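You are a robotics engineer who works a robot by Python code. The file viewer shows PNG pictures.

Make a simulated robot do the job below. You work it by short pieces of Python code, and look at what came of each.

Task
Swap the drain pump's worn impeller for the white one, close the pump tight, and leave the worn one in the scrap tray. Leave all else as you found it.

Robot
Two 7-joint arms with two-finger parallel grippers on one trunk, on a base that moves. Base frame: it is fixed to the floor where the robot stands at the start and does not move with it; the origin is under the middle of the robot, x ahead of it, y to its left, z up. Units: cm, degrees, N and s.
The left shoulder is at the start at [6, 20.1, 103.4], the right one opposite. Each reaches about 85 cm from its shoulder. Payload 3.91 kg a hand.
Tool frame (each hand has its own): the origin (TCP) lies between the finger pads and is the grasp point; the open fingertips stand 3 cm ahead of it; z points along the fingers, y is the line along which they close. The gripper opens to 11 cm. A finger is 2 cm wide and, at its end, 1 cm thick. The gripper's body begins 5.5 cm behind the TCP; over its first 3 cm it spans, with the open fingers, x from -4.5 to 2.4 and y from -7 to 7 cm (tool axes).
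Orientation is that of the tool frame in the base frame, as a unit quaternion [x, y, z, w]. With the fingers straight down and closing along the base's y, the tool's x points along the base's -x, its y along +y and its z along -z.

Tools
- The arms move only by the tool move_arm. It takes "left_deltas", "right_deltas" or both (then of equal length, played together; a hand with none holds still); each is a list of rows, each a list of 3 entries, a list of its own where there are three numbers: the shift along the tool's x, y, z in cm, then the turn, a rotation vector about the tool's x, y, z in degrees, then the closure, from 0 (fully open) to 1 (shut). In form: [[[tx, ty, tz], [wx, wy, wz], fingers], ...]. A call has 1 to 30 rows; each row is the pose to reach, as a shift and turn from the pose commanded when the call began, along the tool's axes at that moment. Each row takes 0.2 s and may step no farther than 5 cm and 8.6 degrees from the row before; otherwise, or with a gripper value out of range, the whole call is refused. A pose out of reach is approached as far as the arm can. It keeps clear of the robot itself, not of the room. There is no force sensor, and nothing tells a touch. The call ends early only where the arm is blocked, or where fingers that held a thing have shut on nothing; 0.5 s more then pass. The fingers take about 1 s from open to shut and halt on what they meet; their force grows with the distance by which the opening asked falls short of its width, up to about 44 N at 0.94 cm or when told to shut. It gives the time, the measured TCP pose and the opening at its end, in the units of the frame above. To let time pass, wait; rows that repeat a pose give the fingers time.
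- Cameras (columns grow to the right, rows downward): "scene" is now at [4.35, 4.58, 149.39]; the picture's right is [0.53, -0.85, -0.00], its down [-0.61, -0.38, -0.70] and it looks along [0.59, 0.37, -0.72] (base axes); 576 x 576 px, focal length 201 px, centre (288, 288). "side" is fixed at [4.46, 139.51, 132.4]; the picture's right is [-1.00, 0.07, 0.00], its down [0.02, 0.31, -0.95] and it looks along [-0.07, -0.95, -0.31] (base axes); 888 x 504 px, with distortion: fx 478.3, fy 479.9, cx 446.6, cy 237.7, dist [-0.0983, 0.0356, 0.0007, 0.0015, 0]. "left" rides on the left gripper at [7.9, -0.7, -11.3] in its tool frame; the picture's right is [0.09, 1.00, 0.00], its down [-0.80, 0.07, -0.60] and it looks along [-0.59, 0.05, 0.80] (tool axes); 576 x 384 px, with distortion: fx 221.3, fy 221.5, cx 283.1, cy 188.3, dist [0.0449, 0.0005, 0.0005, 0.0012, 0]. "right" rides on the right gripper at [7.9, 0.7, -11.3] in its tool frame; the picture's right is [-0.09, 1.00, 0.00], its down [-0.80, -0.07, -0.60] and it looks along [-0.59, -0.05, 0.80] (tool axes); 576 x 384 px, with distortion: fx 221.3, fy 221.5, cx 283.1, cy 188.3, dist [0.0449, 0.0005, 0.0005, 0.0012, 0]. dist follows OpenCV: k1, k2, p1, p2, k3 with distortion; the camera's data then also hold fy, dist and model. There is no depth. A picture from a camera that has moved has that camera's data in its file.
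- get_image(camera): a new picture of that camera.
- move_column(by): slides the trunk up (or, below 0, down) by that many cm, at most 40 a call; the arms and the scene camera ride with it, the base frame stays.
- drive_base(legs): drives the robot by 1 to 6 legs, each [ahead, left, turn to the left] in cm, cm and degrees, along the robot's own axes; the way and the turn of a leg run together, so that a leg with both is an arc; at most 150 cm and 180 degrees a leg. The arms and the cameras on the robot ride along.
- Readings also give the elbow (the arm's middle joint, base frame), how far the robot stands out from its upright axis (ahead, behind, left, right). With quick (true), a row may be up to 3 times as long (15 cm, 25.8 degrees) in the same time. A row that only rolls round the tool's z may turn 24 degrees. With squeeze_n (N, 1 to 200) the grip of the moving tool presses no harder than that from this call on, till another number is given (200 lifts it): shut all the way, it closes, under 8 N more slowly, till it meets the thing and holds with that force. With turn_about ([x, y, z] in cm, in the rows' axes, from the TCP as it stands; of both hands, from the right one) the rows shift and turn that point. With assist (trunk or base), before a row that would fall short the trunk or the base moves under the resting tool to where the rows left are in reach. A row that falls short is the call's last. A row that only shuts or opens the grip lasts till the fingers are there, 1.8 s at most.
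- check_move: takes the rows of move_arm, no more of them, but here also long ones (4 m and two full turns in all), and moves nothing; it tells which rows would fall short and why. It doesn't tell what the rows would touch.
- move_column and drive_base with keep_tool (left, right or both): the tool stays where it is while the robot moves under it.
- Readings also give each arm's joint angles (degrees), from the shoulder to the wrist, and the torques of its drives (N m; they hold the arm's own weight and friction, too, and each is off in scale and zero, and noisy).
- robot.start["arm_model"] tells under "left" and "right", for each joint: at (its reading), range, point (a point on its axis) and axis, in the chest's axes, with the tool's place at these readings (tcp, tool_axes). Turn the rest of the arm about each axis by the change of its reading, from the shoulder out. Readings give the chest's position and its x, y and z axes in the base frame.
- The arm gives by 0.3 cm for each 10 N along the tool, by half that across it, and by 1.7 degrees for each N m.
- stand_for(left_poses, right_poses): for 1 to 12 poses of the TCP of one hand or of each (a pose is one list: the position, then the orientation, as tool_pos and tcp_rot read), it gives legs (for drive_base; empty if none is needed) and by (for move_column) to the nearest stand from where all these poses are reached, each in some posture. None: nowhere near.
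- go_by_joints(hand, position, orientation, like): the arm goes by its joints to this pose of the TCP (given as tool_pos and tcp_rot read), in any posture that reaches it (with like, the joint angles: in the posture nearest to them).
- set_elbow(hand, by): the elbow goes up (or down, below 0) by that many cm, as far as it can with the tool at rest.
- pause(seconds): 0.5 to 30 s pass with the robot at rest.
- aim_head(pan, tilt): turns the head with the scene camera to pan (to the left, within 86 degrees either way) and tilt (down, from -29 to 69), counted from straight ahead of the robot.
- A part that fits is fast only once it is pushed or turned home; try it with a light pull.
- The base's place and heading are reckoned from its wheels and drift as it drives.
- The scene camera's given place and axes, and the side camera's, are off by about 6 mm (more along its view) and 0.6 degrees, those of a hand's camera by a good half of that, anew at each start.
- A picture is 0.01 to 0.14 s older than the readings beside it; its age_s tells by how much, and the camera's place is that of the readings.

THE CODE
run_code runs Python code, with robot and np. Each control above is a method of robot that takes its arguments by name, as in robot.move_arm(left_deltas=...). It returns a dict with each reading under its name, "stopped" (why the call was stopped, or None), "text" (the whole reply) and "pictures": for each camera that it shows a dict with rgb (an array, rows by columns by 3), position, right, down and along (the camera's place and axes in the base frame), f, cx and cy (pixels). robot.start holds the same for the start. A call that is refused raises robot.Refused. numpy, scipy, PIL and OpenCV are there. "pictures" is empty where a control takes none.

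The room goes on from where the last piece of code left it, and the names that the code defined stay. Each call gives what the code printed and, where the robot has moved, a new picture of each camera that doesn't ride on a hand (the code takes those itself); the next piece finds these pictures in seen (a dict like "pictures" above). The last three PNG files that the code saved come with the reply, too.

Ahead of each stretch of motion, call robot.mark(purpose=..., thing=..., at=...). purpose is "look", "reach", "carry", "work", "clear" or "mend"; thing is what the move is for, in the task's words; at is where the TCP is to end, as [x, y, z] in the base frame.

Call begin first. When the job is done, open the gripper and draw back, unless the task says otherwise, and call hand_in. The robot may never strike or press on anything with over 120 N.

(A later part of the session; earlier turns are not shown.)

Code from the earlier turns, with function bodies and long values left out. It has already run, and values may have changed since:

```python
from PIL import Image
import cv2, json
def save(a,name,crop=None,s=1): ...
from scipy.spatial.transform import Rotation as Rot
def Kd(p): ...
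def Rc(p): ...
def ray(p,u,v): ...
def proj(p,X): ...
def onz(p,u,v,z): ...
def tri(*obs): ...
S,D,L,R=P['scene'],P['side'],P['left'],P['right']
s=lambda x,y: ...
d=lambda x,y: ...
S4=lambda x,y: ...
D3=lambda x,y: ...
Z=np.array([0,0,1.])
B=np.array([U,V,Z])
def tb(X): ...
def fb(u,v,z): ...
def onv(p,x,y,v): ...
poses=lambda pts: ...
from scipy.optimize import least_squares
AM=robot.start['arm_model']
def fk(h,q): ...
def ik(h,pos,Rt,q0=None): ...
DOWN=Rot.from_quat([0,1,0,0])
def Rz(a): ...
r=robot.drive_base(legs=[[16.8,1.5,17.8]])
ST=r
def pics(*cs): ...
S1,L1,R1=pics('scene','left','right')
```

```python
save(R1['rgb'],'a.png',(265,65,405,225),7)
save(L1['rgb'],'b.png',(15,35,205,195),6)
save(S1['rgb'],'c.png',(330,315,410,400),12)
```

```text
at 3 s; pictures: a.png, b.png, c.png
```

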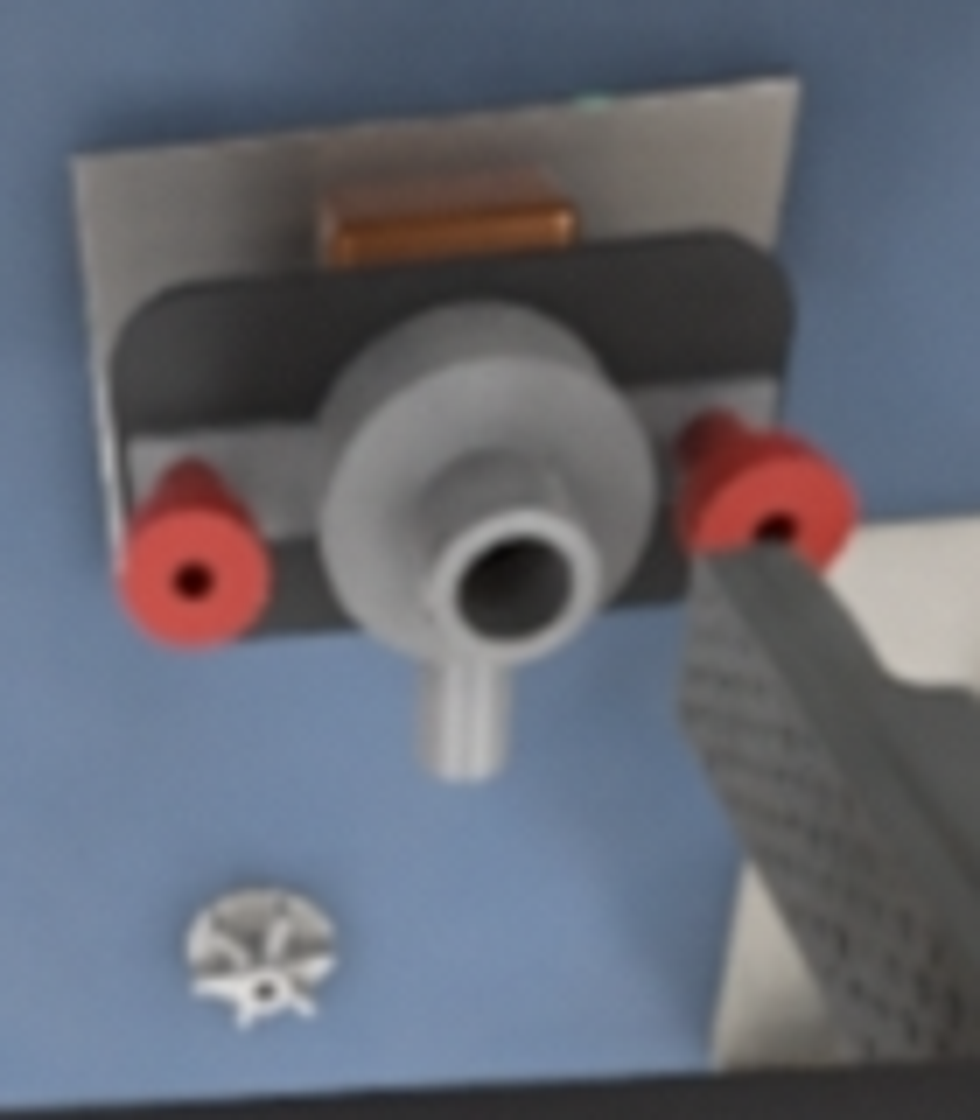

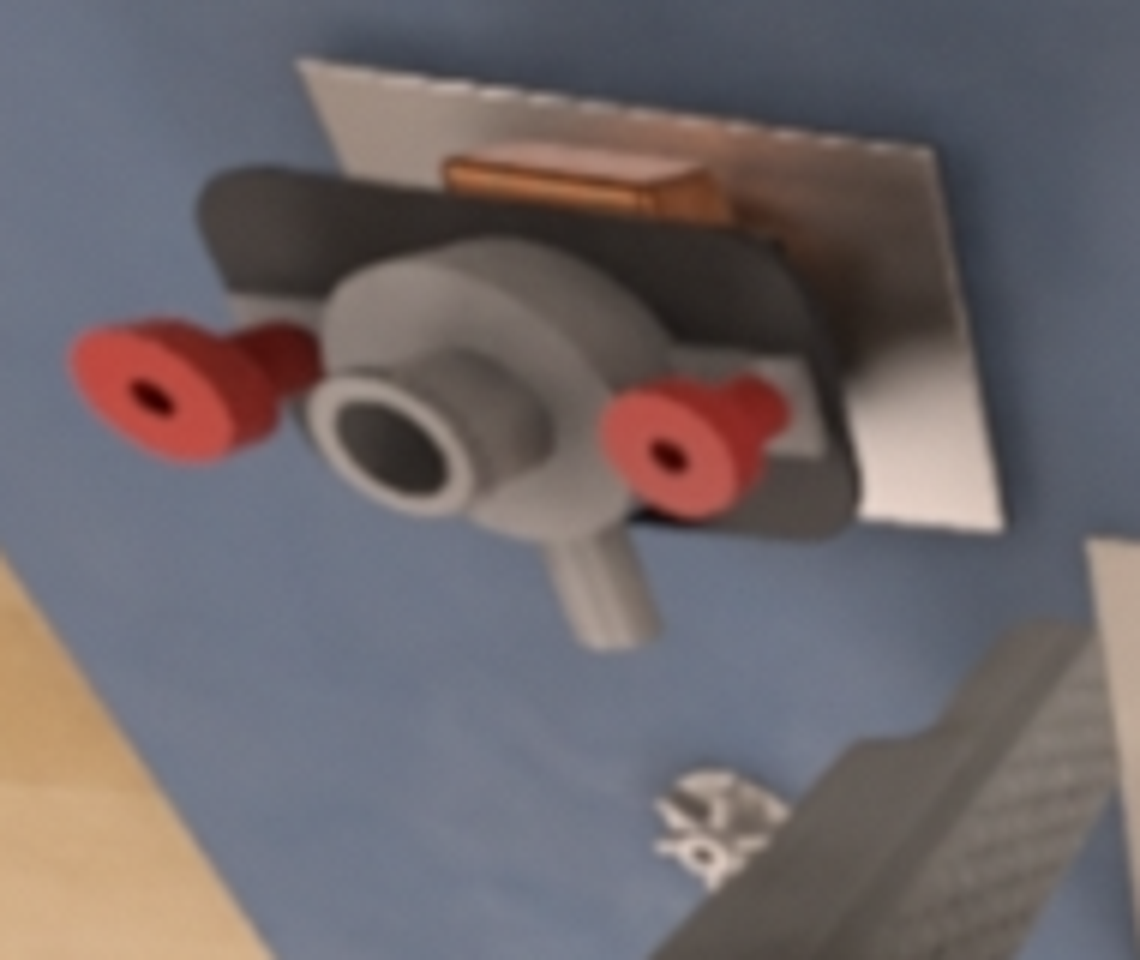

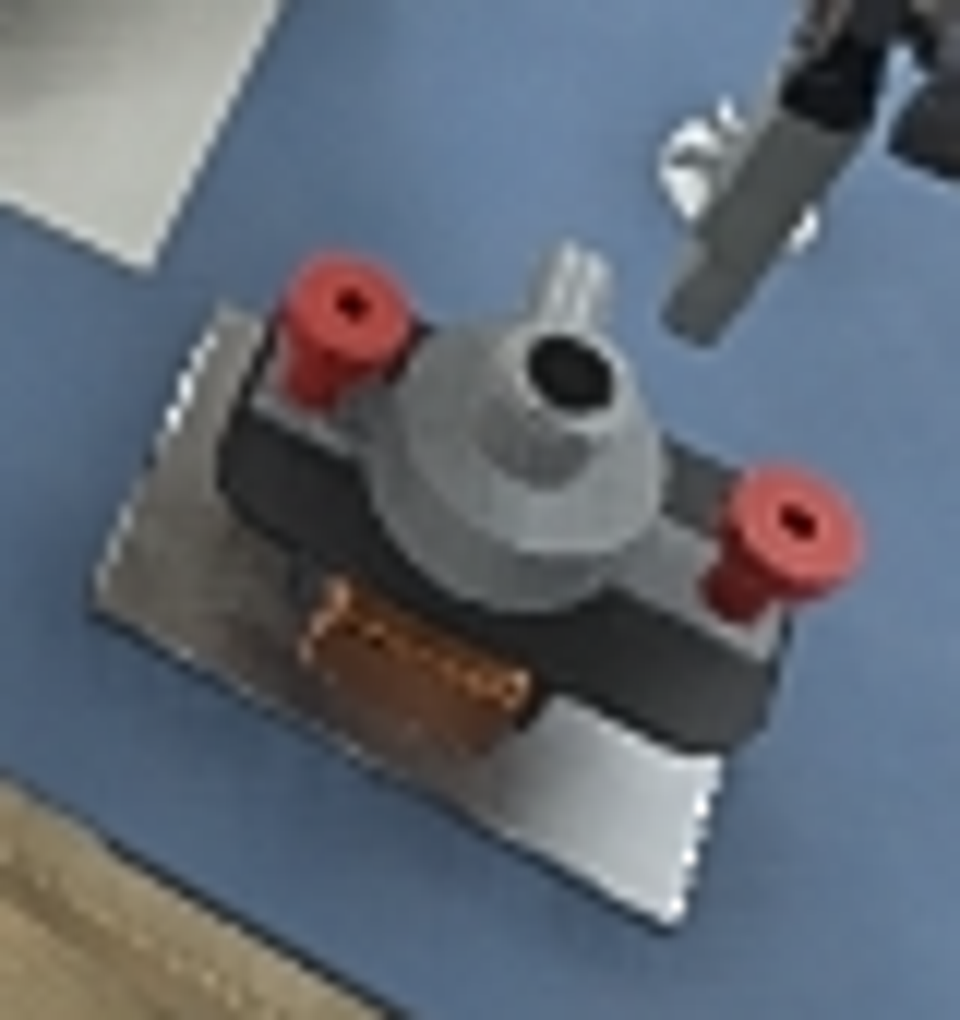

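```python
r1=lambda x,y:(R1,265+x/7,65+y/7)
l1=lambda x,y:(L1,15+x/6,35+y/6)
s1=lambda x,y:(S1,330+x/12,315+y/12)
OBS={'nutR':[r1(191,581),l1(152,397),s1(796,523)],
'nutL':[r1(774,528),l1(668,456),s1(350,304)],
'inlet':[r1(514,587),l1(391,447),s1(571,372)],
'imp':[r1(265,991),l1(705,856)],
'pNR':[r1(73,157),l1(298,60),s1(677,922)],
'pNL':[r1(802,77),l1(935,149),s1(90,598)],
'pFL':[l1(1004,530),s1(225,303)],
'cardB':[l1(1087,539),s1(153,269)],
'cardT':[(R1,998/2,513/2),(S1,250+517/4.5,220+269/4.5)],
'earNR':[r1(127,437),l1(228,293),s1(770,665)],
'earNL':[r1(777,378),l1(808,358),s1(252,403)]}
for k,o in OBS.items():
    X,e=tri(*o);print(k,tb(X),e)
def dist(p,a,b,z): return np.linalg.norm(onz(*p(*a),z)-onz(*p(*b),z))
print('nut dia',dist(r1,(117,584),(270,575),101),'inlet',dist(r1,(432,592),(600,580),102.2),'cover',dist(r1,(322,525),(657,495),99.6),'imp disc',dist(r1,(186,948),(337,940),89.8),'hub',dist(r1,(236,992),(293,988),91.8),'hole',dist(r1,(171,582),(212,580),101))
```

```text
nutR [ 58.53  -8.77 101.78] [0.33 0.15 0.18]
nutL [ 58.63   1.74 101.64] [0.25 0.09 0.17]
inlet [ 58.58  -3.16 103.11] [0.26 0.15 0.12]
imp [76.45 -7.41 93.13] [0.16 0.16]
pNR [ 53.3  -10.74  91.42] [0.39 0.3  0.13]
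pNL [53.4   4.72 91.13] [0.34 0.2  0.22]
pFL [63.84  4.57 91.02] [0.03 0.03]
cardB [64.26  6.86 90.22] [0.01 0.01]
cardT [ 64.06   7.   117.38] [1.57 1.57]
earNR [57.37 -9.9  97.53] [0.3  0.17 0.15]
earNL [57.52  2.99 97.13] [0.34 0.21 0.19]
nut dia 2.9161635751980537 inlet 3.012579197374453 cover 6.408365733378018 imp disc 4.797356903327373 hub 1.7569140231651044 hole 0.78180642209144
at 3 s; pictures: none, as the robot has not moved
```

```python
from scipy.interpolate import PchipInterpolator
def Rt(yaw): return Rz(17.9+yaw)*DOWN
def meas(r,h):
    Rm=Rot.from_quat(r[h+'_tcp_rot']); e=(Rz(-17.9)*Rm*DOWN.inv())
    zz=B@Rm.as_matrix()[:,2]; xx=e.as_matrix()[:,0]
    return tb(r[h+'_tool_pos']),np.degrees(np.arctan2(xx[1],xx[0])),np.degrees(zz[:2])
CMD={}
for h in ['left','right']:
    p,y,t=meas(ST,h); CMD[h]=dict(p=p,yaw=y,g=0.0); print(h,p,y,t)
def G(op): return float(np.clip(1-op/11,0,1))
def rows_of(h,seq):
    c=CMD[h];R0=Rt(c['yaw']);out=[]
    for p,y,g in seq:
        d_=R0.inv().apply(fb(*(np.array(p)-c['p'])))
        out.append([[float(x) for x in d_],[0.,0.,float(-(y-c['yaw']))],float(g)])
    return out
def show(r,h):
    p,y,t=meas(r,h)
    print(h,'t',r['time_s'],'pos',p,'yaw %.1f'%y,'tilt',t,'open',r[h+'_opening'],'| cmd',CMD[h]['p'],'%.1f'%CMD[h]['yaw'],'| q',r[h+'_joint angles'],'tq',r[h+'_joint torques'],'stop',r['stopped'])
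LOG=[]
def play(h,seq,quiet=False,**kw):
    global ST
    for i in range(0,len(seq),30):
        part=seq[i:i+30]
        r=robot.move_arm(**{h+'_deltas':rows_of(h,part)},**kw)
        CMD[h]=dict(p=np.array(part[-1][0],float),yaw=float(part[-1][1]),g=float(part[-1][2]))
        ST=r;LOG.append((h,dict(CMD[h]),{k:v for k,v in r.items() if k!='pictures'}))
        if r['stopped']: print(r['text']);break
    if not quiet: show(r,h)
    return r
def path(h,pts,yaw=None,g=None,step=4.0,ystep=8.0,n=None,yspan=(0,1),gspan=(0,1),ease=0.6):
    c=CMD[h];W=np.array([c['p']]+[np.array(p,float) for p in pts])
    yaw=c['yaw'] if yaw is None else yaw; g=c['g'] if g is None else g
    sl=np.r_[0,np.cumsum(np.linalg.norm(np.diff(W,axis=0),axis=1)+1e-6)]
    f=PchipInterpolator(sl/sl[-1],W)
    N=n or 1
    while True:
        t=np.arange(N+1)/N; s_=(1-ease)*t+ease*(3*t**2-2*t**3)
        Pp=f(s_); Y=c['yaw']+(yaw-c['yaw'])*np.clip((t-yspan[0])/(yspan[1]-yspan[0]),0,1)
        Gs=c['g']+(g-c['g'])*np.clip((t-gspan[0])/(gspan[1]-gspan[0]),0,1)
        if np.linalg.norm(np.diff(Pp,axis=0),axis=1).max()<=step and np.abs(np.diff(Y)).max()<=ystep: break
        N+=1
    return [(Pp[i],Y[i],Gs[i]) for i in range(1,N+1)]
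def mark(purpose,thing,p): robot.mark(purpose=purpose,thing=thing,at=[round(float(x),1) for x in fb(*p)])
X,e=tri((S1,250+517/4.5,220+269/4.5),D3(558,92));print('card corner',tb(X),e)
seq=path('left',[(74,24,123)],yaw=-158,ystep=18)
print(len(seq),robot.check_move(left_deltas=rows_of('left',seq))['text'])
```

```text
left [ 54.25  23.5  122.36] -0.1811239217085865 [-0.11  0.02]
right [ 53.83  -9.54 116.63] -0.1813073835163423 [-0.24 -0.08]
card corner [ 69.14   7.11 115.09] [0.04 0.04]
9 every row is in reach
at 3 s; pictures: scene, side
```

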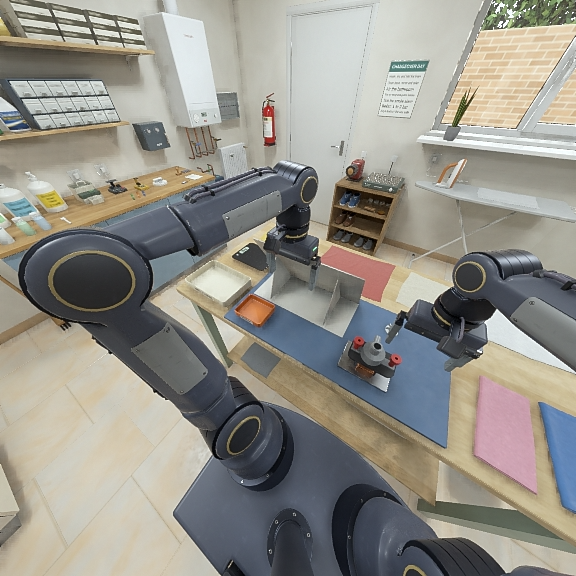

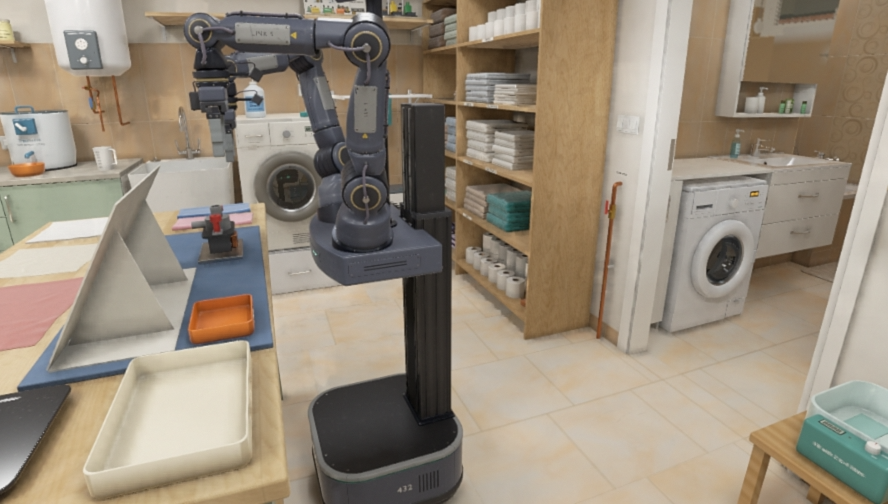

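```python
def camrel(p,r,h):
    Rm=Rot.from_quat(r[h+'_tcp_rot']).as_matrix()
    return Rm.T@(p['position']-np.array(r[h+'_tool_pos'])),Rm.T@Rc(p)
REL={'left':camrel(L1,ST,'left'),'right':camrel(R1,ST,'right')}
print(REL)
def virt(h,p,yaw):
    Rm=Rt(yaw).as_matrix();t,Q=REL[h];c=dict(L1);c['position']=fb(*p)+Rm@t;M=Rm@Q
    c['right'],c['down'],c['along']=M.T;return c
CARD=np.array([fb(69.1,7.1,115.2),fb(69.1,48.8,115.2),fb(83.9,48.8,89.6),fb(83.9,7.1,89.6)])
for p,y in [((74,24,123),-158),((75,25,123),-165),((75,27,123),-175),((75,27,123),165)]:
    print(p,y,proj(virt('left',p,y),CARD).tolist(), ik('left',np.array(p)-tb(ST['chest position']),(Rz(y)*DOWN).as_matrix(),[-5,40,0,35,-19,105,y*0.9]))
```

```text
{'left': (array([  7.72,  -0.71, -11.34]), array([[ 0.09, -0.8 , -0.59],
       [ 1.  ,  0.07,  0.05],
       [ 0.  , -0.59,  0.8 ]])), 'right': (array([  7.9 ,   0.74, -11.35]), array([[-0.09, -0.8 , -0.59],
       [ 1.  , -0.07, -0.05],
       [-0.  , -0.6 ,  0.8 ]]))}
(74, 24, 123) -158 [[389.0750373031381, 225.99135853007053], [-96.36897230322393, 20.49044146086834], [136.2098129174893, -119.09787410970415], [394.519236538021, 67.61432250393347]] (array([  -7.12,   38.8 ,    1.97,   37.73,  -21.86,  105.58, -154.85]), np.float64(0.00016201334374679396))
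(75, 25, 123) -165 [[406.7772249878437, 223.97201180992772], [-32.82926050970684, 93.93048172627803], [135.41912267961027, -70.7490741823625], [398.44114185524916, 60.26531780996132]] (array([  -6.18,   41.55,    1.56,   32.35,  -21.97,  107.59, -164.05]), np.float64(0.0005206969640489226))
(75, 27, 123) -175 [[448.5975956230167, 209.22240550558473], [37.17915996856786, 149.46229114549965], [143.77384268302018, -26.119638372457928], [412.90230897069824, 37.9019355600297]] (array([   2.42,   42.58,   23.53,   30.95,  -37.62,  110.58, -172.  ]), np.float64(0.005362054356298042))
(75, 27, 123) 165 [[506.36718602053213, 153.68592339634012], [102.51657947352209, 210.8527511125055], [143.6687705797019, 39.87169010926888], [409.78604915128085, -22.110251400332885]] (array([ -5.56,  41.62,  -3.03,  30.93, -18.92, 107.8 , 162.5 ]), np.float64(0.0003049993790443463))
at 3 s; pictures: none, as the robot has not moved
```

```python
tgt=(75,28,122.5)
mark('look','service card of the drain pump',tgt)
try:
    r=play('left',path('left',[tgt],yaw=167,ystep=18))
except robot.Refused as ex:
    print('refused',ex)
    r=play('left',path('left',[tgt],yaw=167,ystep=8.4))
L2,=pics('left');L2r=r
save(L2['rgb'],'a.png',None,2)
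def rect(p,O,A,Bv,W,H):
    gx,gy=np.meshgrid((np.arange(W)+.5)/W,(np.arange(H)+.5)/H)
    X=O+gx.reshape(-1,1)*A+gy.reshape(-1,1)*Bv
    Xc=(X-p['position'])@Rc(p);K,d_=Kd(p);x=Xc[:,0]/Xc[:,2];y=Xc[:,1]/Xc[:,2];r2=x*x+y*y
    k=1+d_[0]*r2+d_[1]*r2*r2
    xd=x*k+2*d_[2]*x*y+d_[3]*(r2+2*x*x);yd=y*k+d_[2]*(r2+2*y*y)+2*d_[3]*x*y
    return cv2.remap(p['rgb'],(K[0,0]*xd+K[0,2]-.5).reshape(H,W).astype('f'),(K[1,1]*yd+K[1,2]-.5).reshape(H,W).astype('f'),cv2.INTER_CUBIC)
save(rect(L2,CARD[0],CARD[1]-CARD[0],CARD[3]-CARD[0],1120,800),'b.png')
```

```text
refused row 1 steps farther than a row can; nothing moved
left t 8.3 pos [ 74.98  27.92 122.55] yaw 166.9 tilt [-0.36 -0.02] open 10.97 | cmd [ 75.   28.  122.5] 167.0 | q [-9.6, 41.3, -19.4, 32.2, -7.7, 106.5, 159.8] tq [-5.56, -15.09, 0.4, -6.36, 0.06, 0.09, -0.05] stop None
at 8 s; pictures: scene, side, a.png, b.png
```

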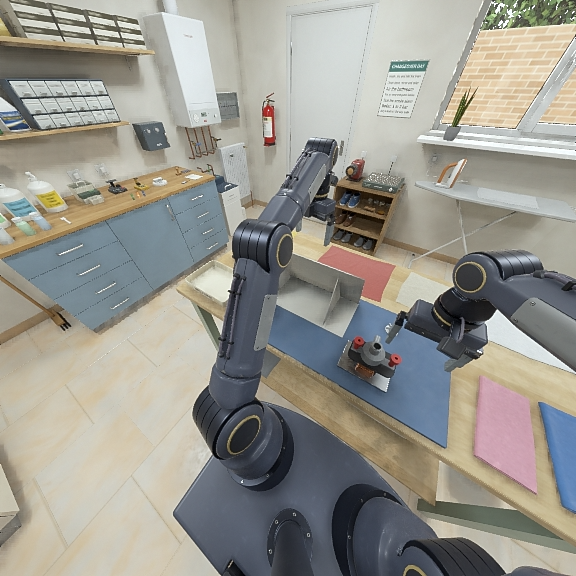

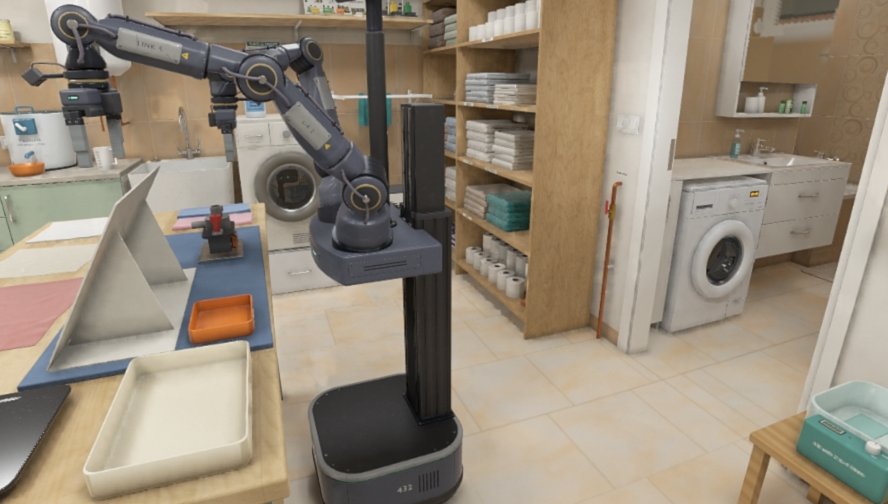

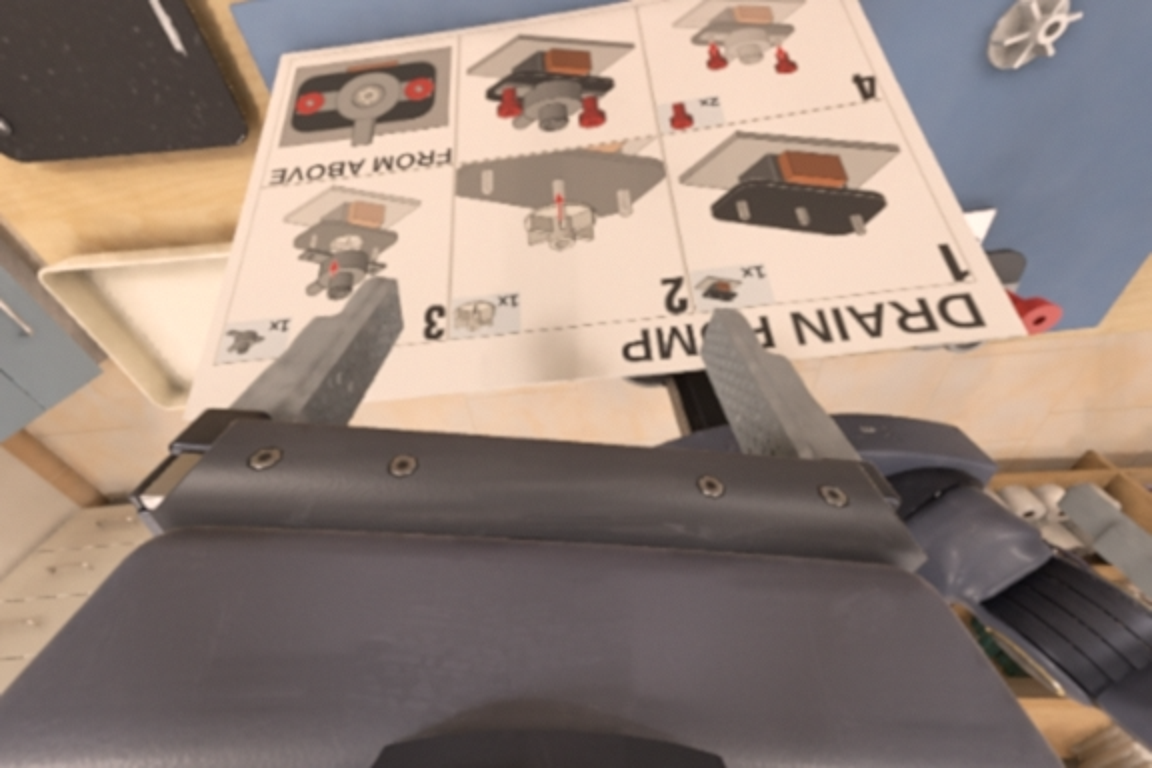

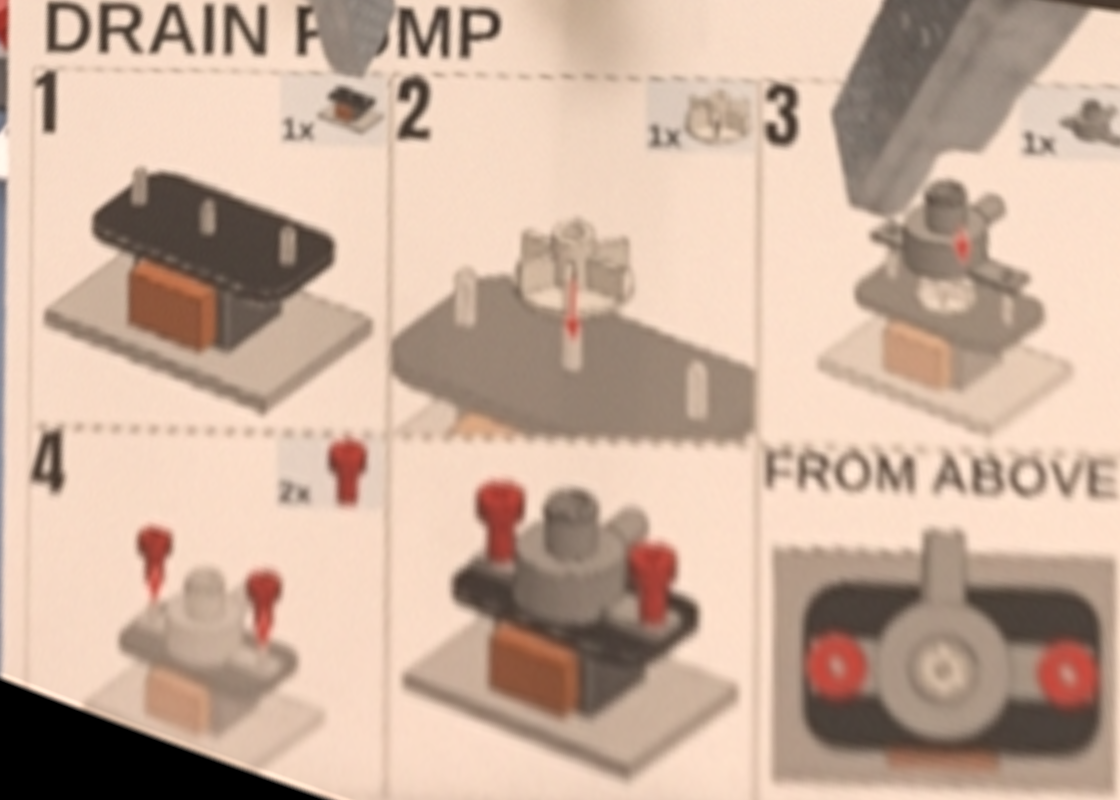

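```python
save(L2['rgb'],'a.png',(480,0,555,50),14)
big=rect(L2,CARD[0],CARD[1]-CARD[0],CARD[3]-CARD[0],2240,1600)
save(big,'b.png',(60,140,1540,900))
save(seen['side']['rgb'],'c.png',(190,95,260,265),6)
D2=seen['side']
```

```text
at 8 s; pictures: a.png, b.png, c.png
```

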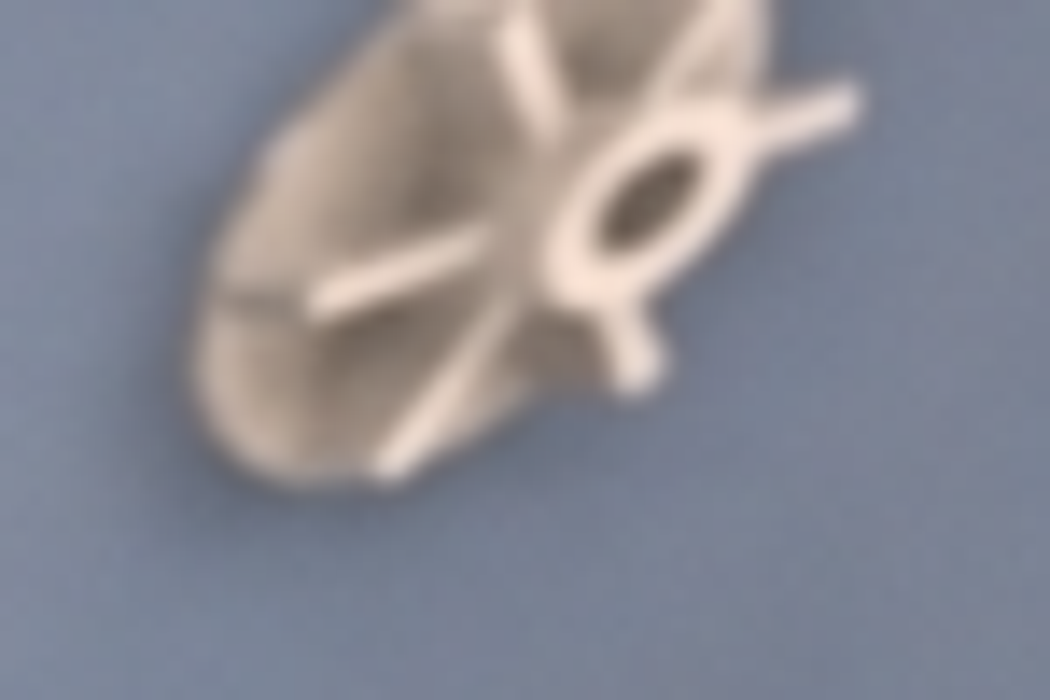

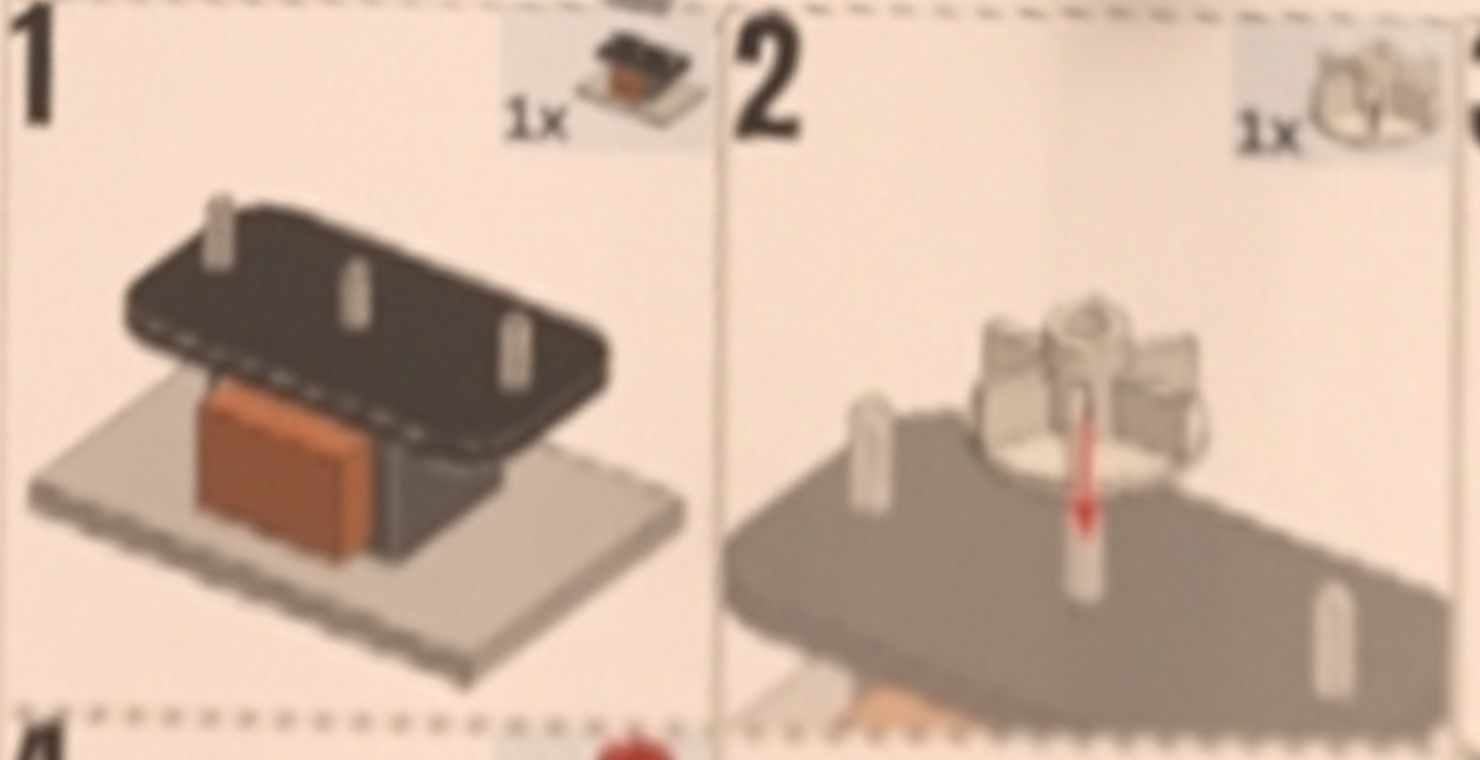

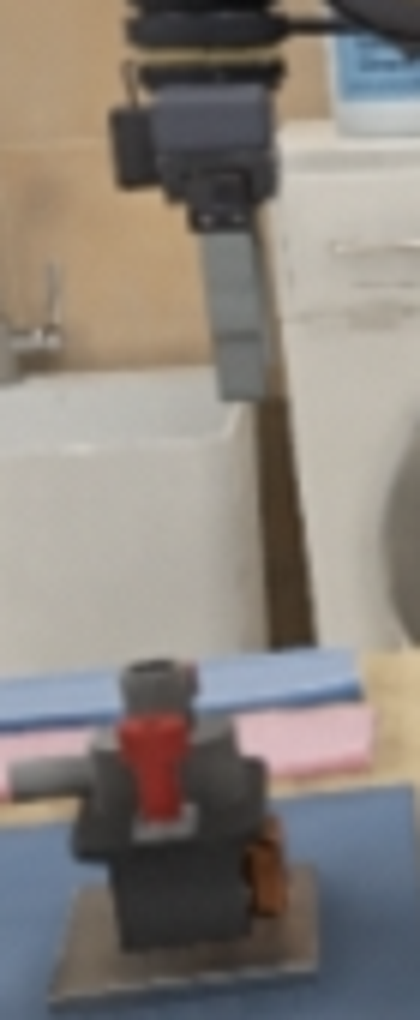

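```python
mark('reach','right thumb nut of the pump',(58.6,-8.8,103))
R1r=LOG[0][2]
r=play('right',path('right',[(56.2,-9.2,112)],yaw=-60,g=G(7.5),ystep=8.57,ease=0))
R2,=pics('right');R2r=r
r=play('right',path('right',[(58.6,-8.8,107)],yaw=-119.8,g=G(4.6),ystep=8.57,ease=0))
R3,S3,Dd3=pics('right','scene','side');R3r=r
save(R2['rgb'],'a.png',None,2)
save(R3['rgb'],'b.png',None,2)
save(Dd3['rgb'],'c.png',(180,150,260,265),8)
```

```text
right t 10.9 pos [ 56.07  -9.13 112.04] yaw -60.0 tilt [-0.05 -0.25] open 7.53 | cmd [ 56.2  -9.2 112. ] -60.0 | q [-33.8, 18.1, -3.8, 99.5, -16.9, 73.5, 96.2] tq [-3.88, -7.82, 1.6, -5.94, 0.02, 0.09, 0.02] stop None
right t 13.0 pos [ 58.38  -8.82 107.09] yaw -119.9 tilt [-0.21 -0.08] open 4.55 | cmd [ 58.6  -8.8 107. ] -119.8 | q [-39.1, 25.1, -15.5, 100.4, -13.0, 64.5, 150.8] tq [-4.24, -8.08, 0.72, -6.11, -0.1, 0.1, 0.01] stop None
at 13 s; pictures: scene, side, a.png, b.png, c.png
```

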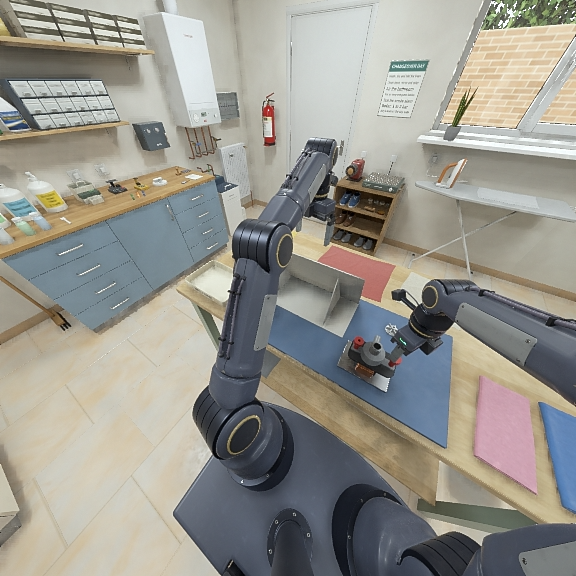

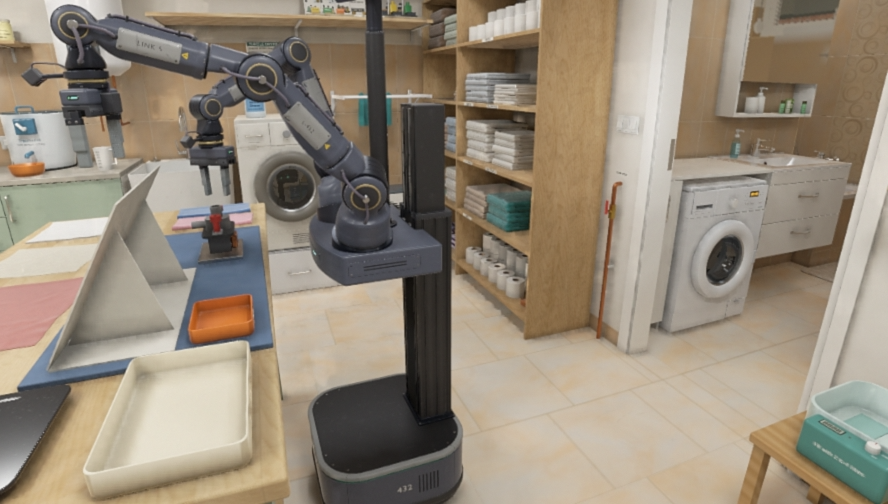

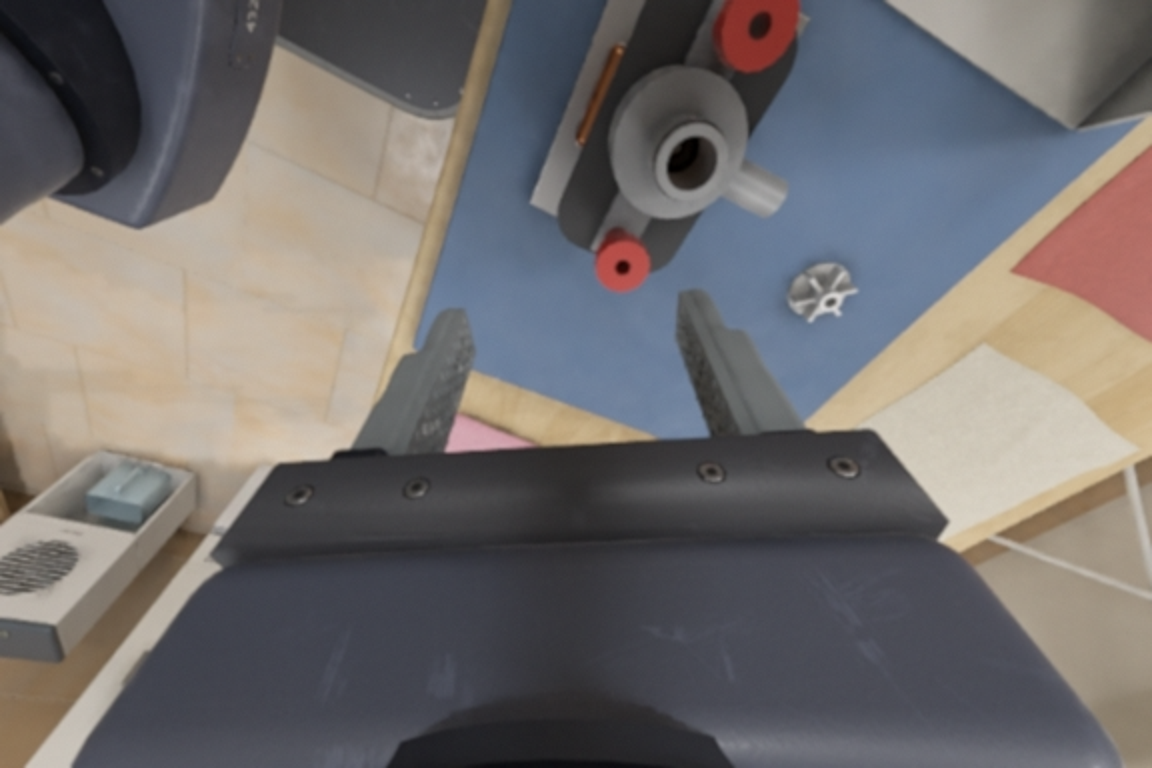

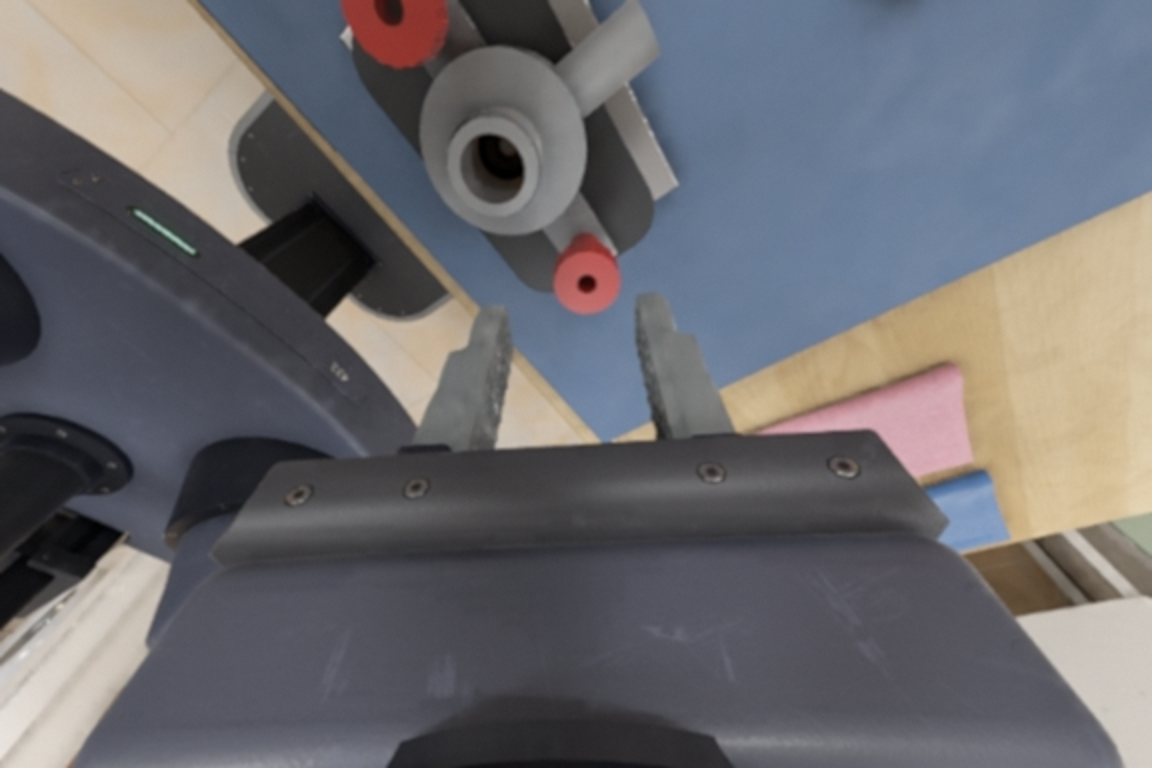

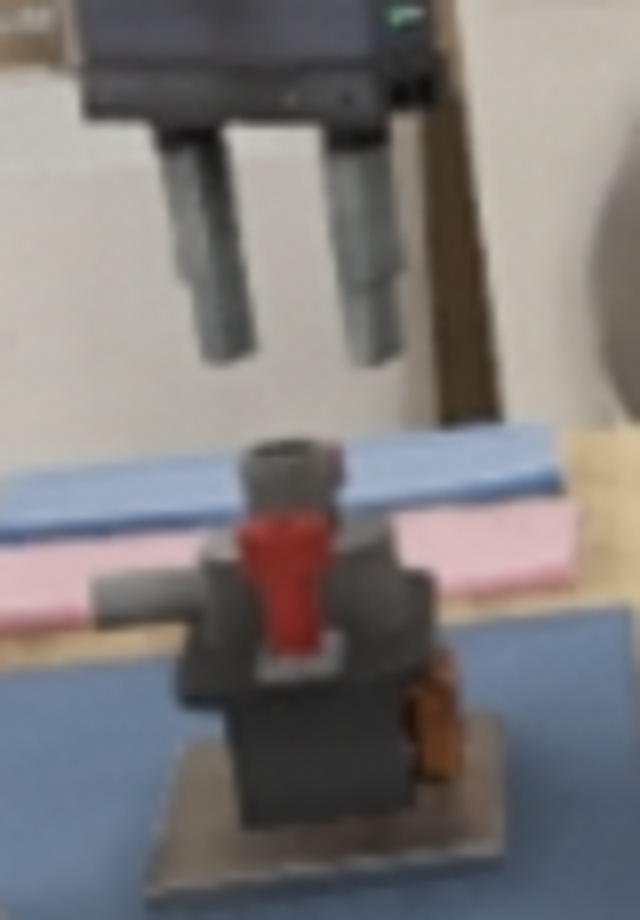

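```python
for p,r_ in [(R2,R2r),(R3,R3r)]:
    t,Q=camrel(p,r_,'right');print(t,np.degrees(Rot.from_matrix(REL['right'][1].T@Q).as_rotvec()))
t,Q=camrel(L2,L2r,'left');print(t,np.degrees(Rot.from_matrix(REL['left'][1].T@Q).as_rotvec()))
from PIL import ImageDraw
def montage(items,name,half=12,s=12,cols=4):
    n=len(items);rows=(n+cols-1)//cols;w=2*half*s
    M=Image.new('RGB',(cols*w,rows*w))
    for i,(p,x,y) in enumerate(items):
        im=Image.fromarray(p['rgb']).transform((w,w),Image.EXTENT,(x-half,y-half,x+half,y+half),Image.BICUBIC)
        dr=ImageDraw.Draw(im);c=w/2
        for a,b in [((c-14,c),(c-4,c)),((c+4,c),(c+14,c)),((c,c-14),(c,c-4)),((c,c+4),(c,c+14))]: dr.line([a,b],fill=(0,255,0))
        dr.text((3,3),'%d (%.1f,%.1f)'%(i,x,y),fill=(255,255,0));dr.rectangle([0,0,w-1,w-1],outline=(0,0,0))
        M.paste(im,((i%cols)*w,(i//cols)*w))
    M.save(name)
from scipy import ndimage as ndi
def hole(p,x,y,half=7,ch=0):
    s_=8;w=int(2*half*s_)
    a=np.array(Image.fromarray(p['rgb']).transform((w,w),Image.EXTENT,(x-half,y-half,x+half,y+half),Image.BICUBIC))[:,:,ch].astype(float)
    lo=a[w//2-6:w//2+6,w//2-6:w//2+6].min();hi=np.percentile(a,80)
    lab,_=ndi.label(a<(lo+hi)/2);m=lab==lab[w//2,w//2];cy,cx=ndi.center_of_mass(m)
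    return (p,x-half+(cx+.5)/s_,y-half+(cy+.5)/s_)
OB={k:list(v) for k,v in OBS.items() if k not in('cardT',)}
OB['nutR']=[hole(*OBS['nutR'][0]),hole(*OBS['nutR'][1]),OBS['nutR'][2],hole(R2,311.5,133.7),hole(R3,293.5,142,9)]
OB['nutL']=[hole(*OBS['nutL'][1]),OBS['nutL'][2],hole(R2,380,12.5,11)]
OB['inlet']+=[(R2,346,81),(R3,246,83)]
OB['imp']+=[hole(R2,415.5,151,4),hole(L2,480+648/14,203/14,6)]
OB['pNR']+=[(R2,265.5,101.3)]
OB['pNL']+=[(R3,170,18.5)]
OB['pFL']+=[(R2,405,9)]
OB['matNR']=[(R1,162,59.5),(S1,446.7,446),(R2,206.5,174)]
OB['matNR']=OB['matNR'][:2]
items=[o for k in OB for o in OB[k]]
print([(k,len(OB[k])) for k in OB])
montage(items[:20],'a.png',half=14,s=9,cols=5);montage(items[20:],'b.png',half=14,s=9,cols=5)
save(R3['rgb'],'c.png',(200,10,380,230),5)
```

```text
[  7.82   0.75 -11.33] [0.34 0.01 0.01]
[  7.87   0.77 -11.36] [ 0.16  0.03 -0.01]
[  7.89  -0.69 -11.44] [-0.01 -0.2   0.06]
[('nutR', 5), ('nutL', 3), ('inlet', 5), ('imp', 4), ('pNR', 4), ('pNL', 4), ('pFL', 3), ('cardB', 2), ('earNR', 3), ('earNL', 3), ('matNR', 2)]
at 13 s; pictures: a.png, b.png, c.png
```

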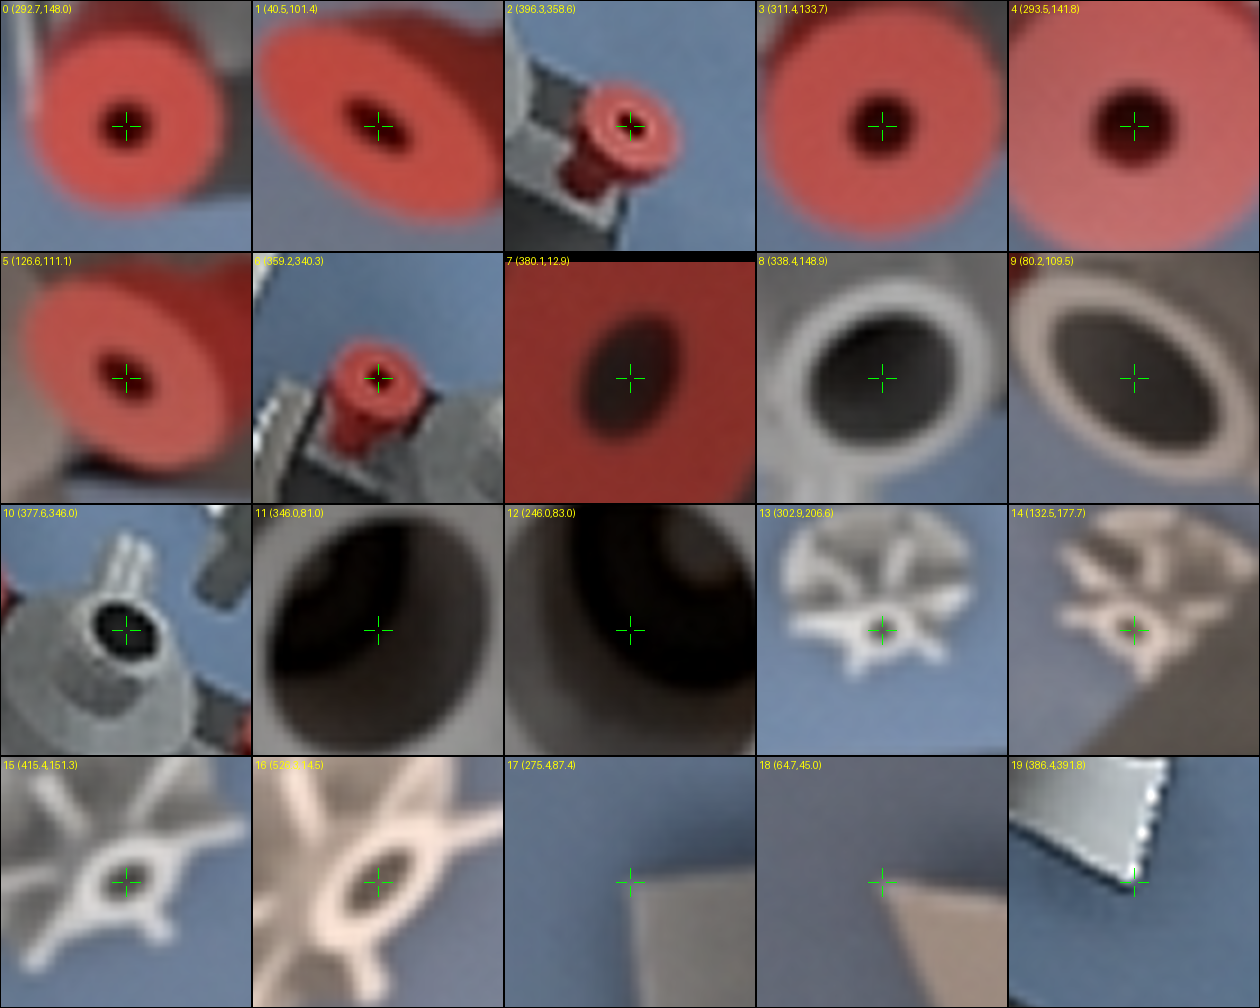

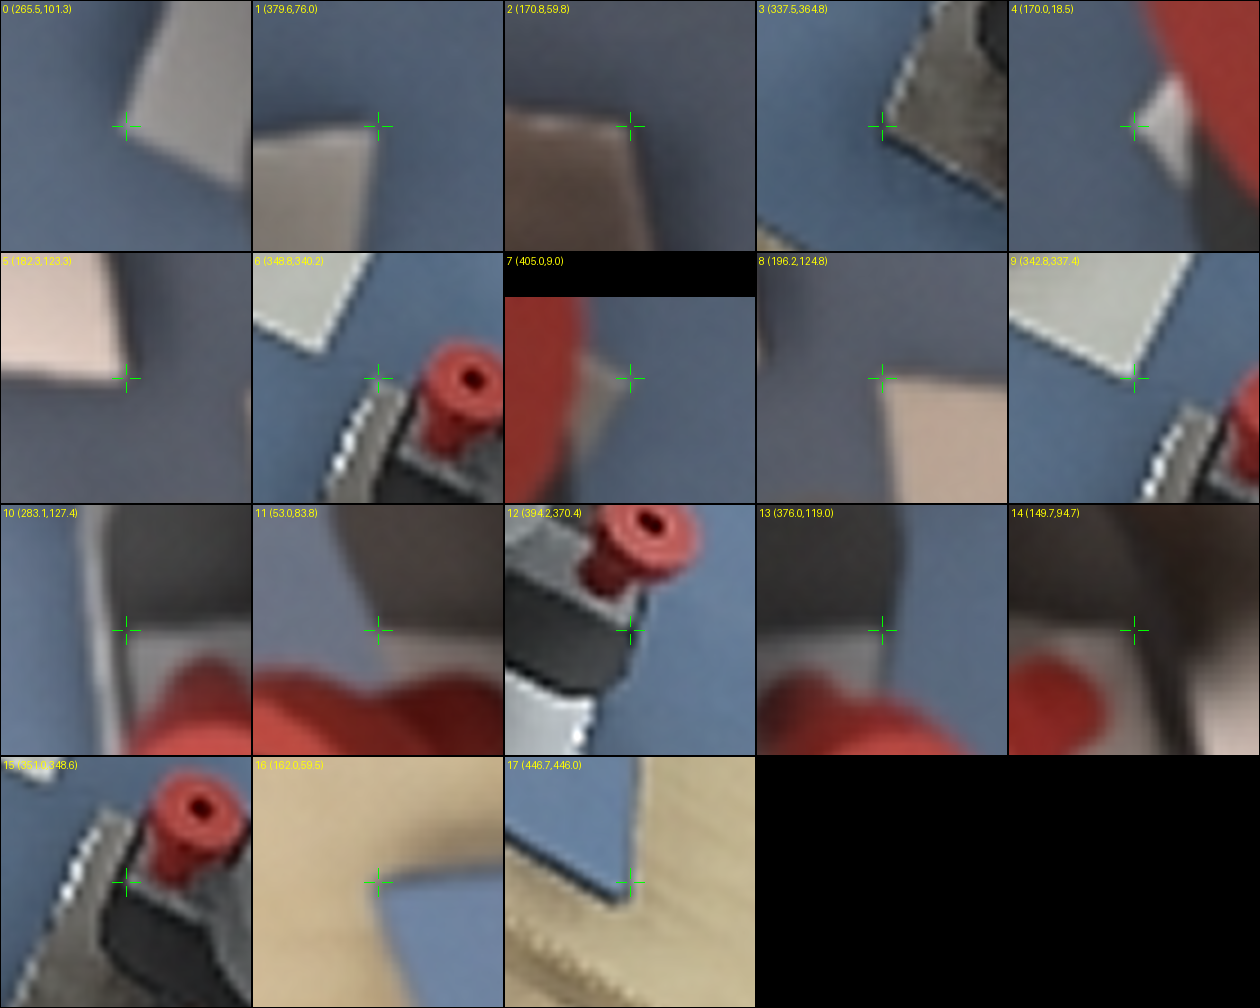

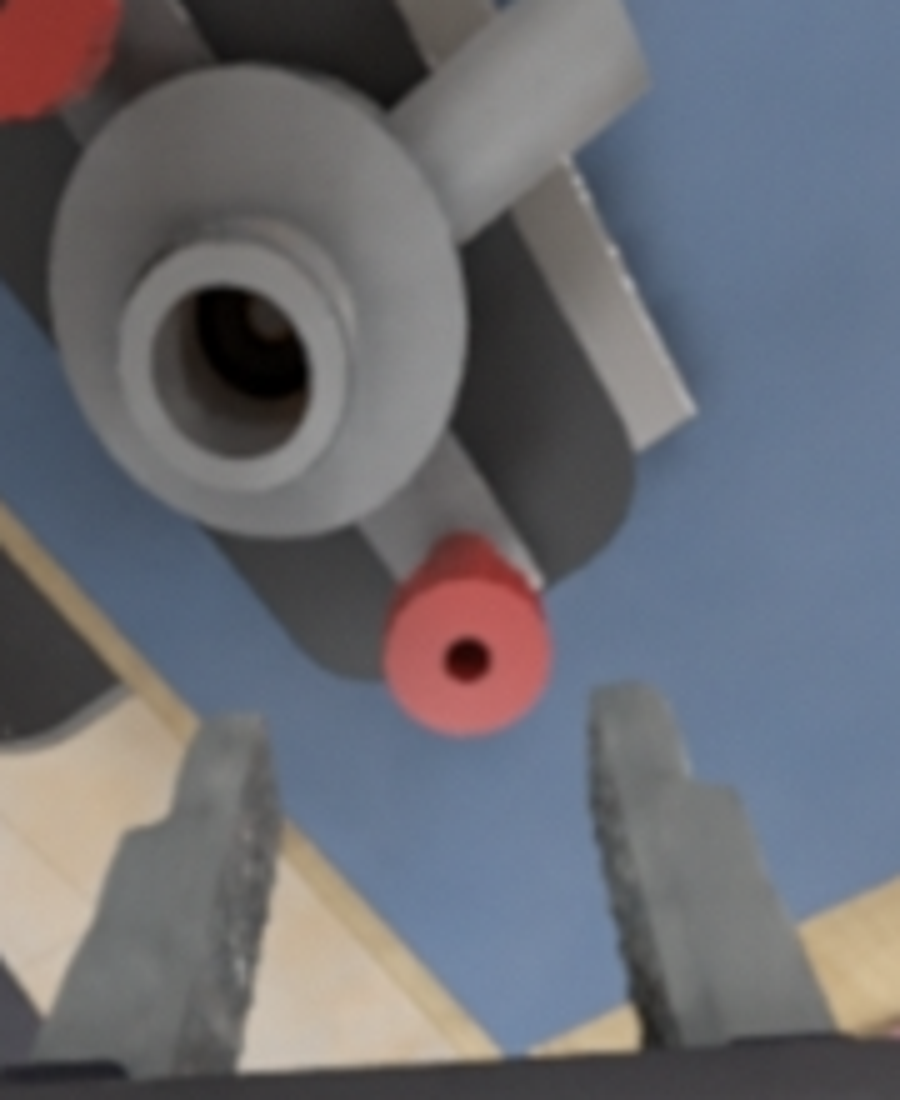

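```python
def nomrel(h):
    sg=1 if h=='right' else -1
    a=np.radians(5.1)*sg;tl=np.radians(36.4)
    er=np.array([np.cos(a),np.sin(a),0]);right=np.array([-np.sin(a),np.cos(a),0])
    along=-np.sin(tl)*er+np.cos(tl)*Z;down=np.cross(along,right)
    return np.array([7.86,0.72*sg,-11.34]),np.array([right,down,along]).T
for h in REL: print(h,np.degrees(Rot.from_matrix(nomrel(h)[1].T@REL[h][1]).as_rotvec()))
for p,h in [(L,'left'),(R,'right')]:
    t,Q=camrel(p,robot.start,h);print(h,t,np.degrees(Rot.from_matrix(nomrel(h)[1].T@Q).as_rotvec()))
def toolcam(h,rgb=None):
    t,Q=nomrel(h);c=dict(L1);c['position']=t;c['right'],c['down'],c['along']=Q.T;c['rgb']=rgb;c['cam']=h;return c
it=[]
for p,h,op in [(R1,'right',11.0),(R2,'right',7.53),(R3,'right',4.55),(L1,'left',10.97),(L2,'left',10.97)]:
    for sg in (-1,1):
        x,y=proj(toolcam(h),[1,sg*op/2,3])[0];it.append((p,x,y))
montage(it,'a.png',half=14,s=10,cols=4)
```

```text
left [-0.07 -0.03 -0.02]
right [-0.23  0.11 -0.03]
left [  7.81  -0.79 -11.33] [0.04 0.01 0.04]
right [  7.86   0.85 -11.24] [-0.34 -0.11 -0.23]
at 13 s; pictures: a.png
```

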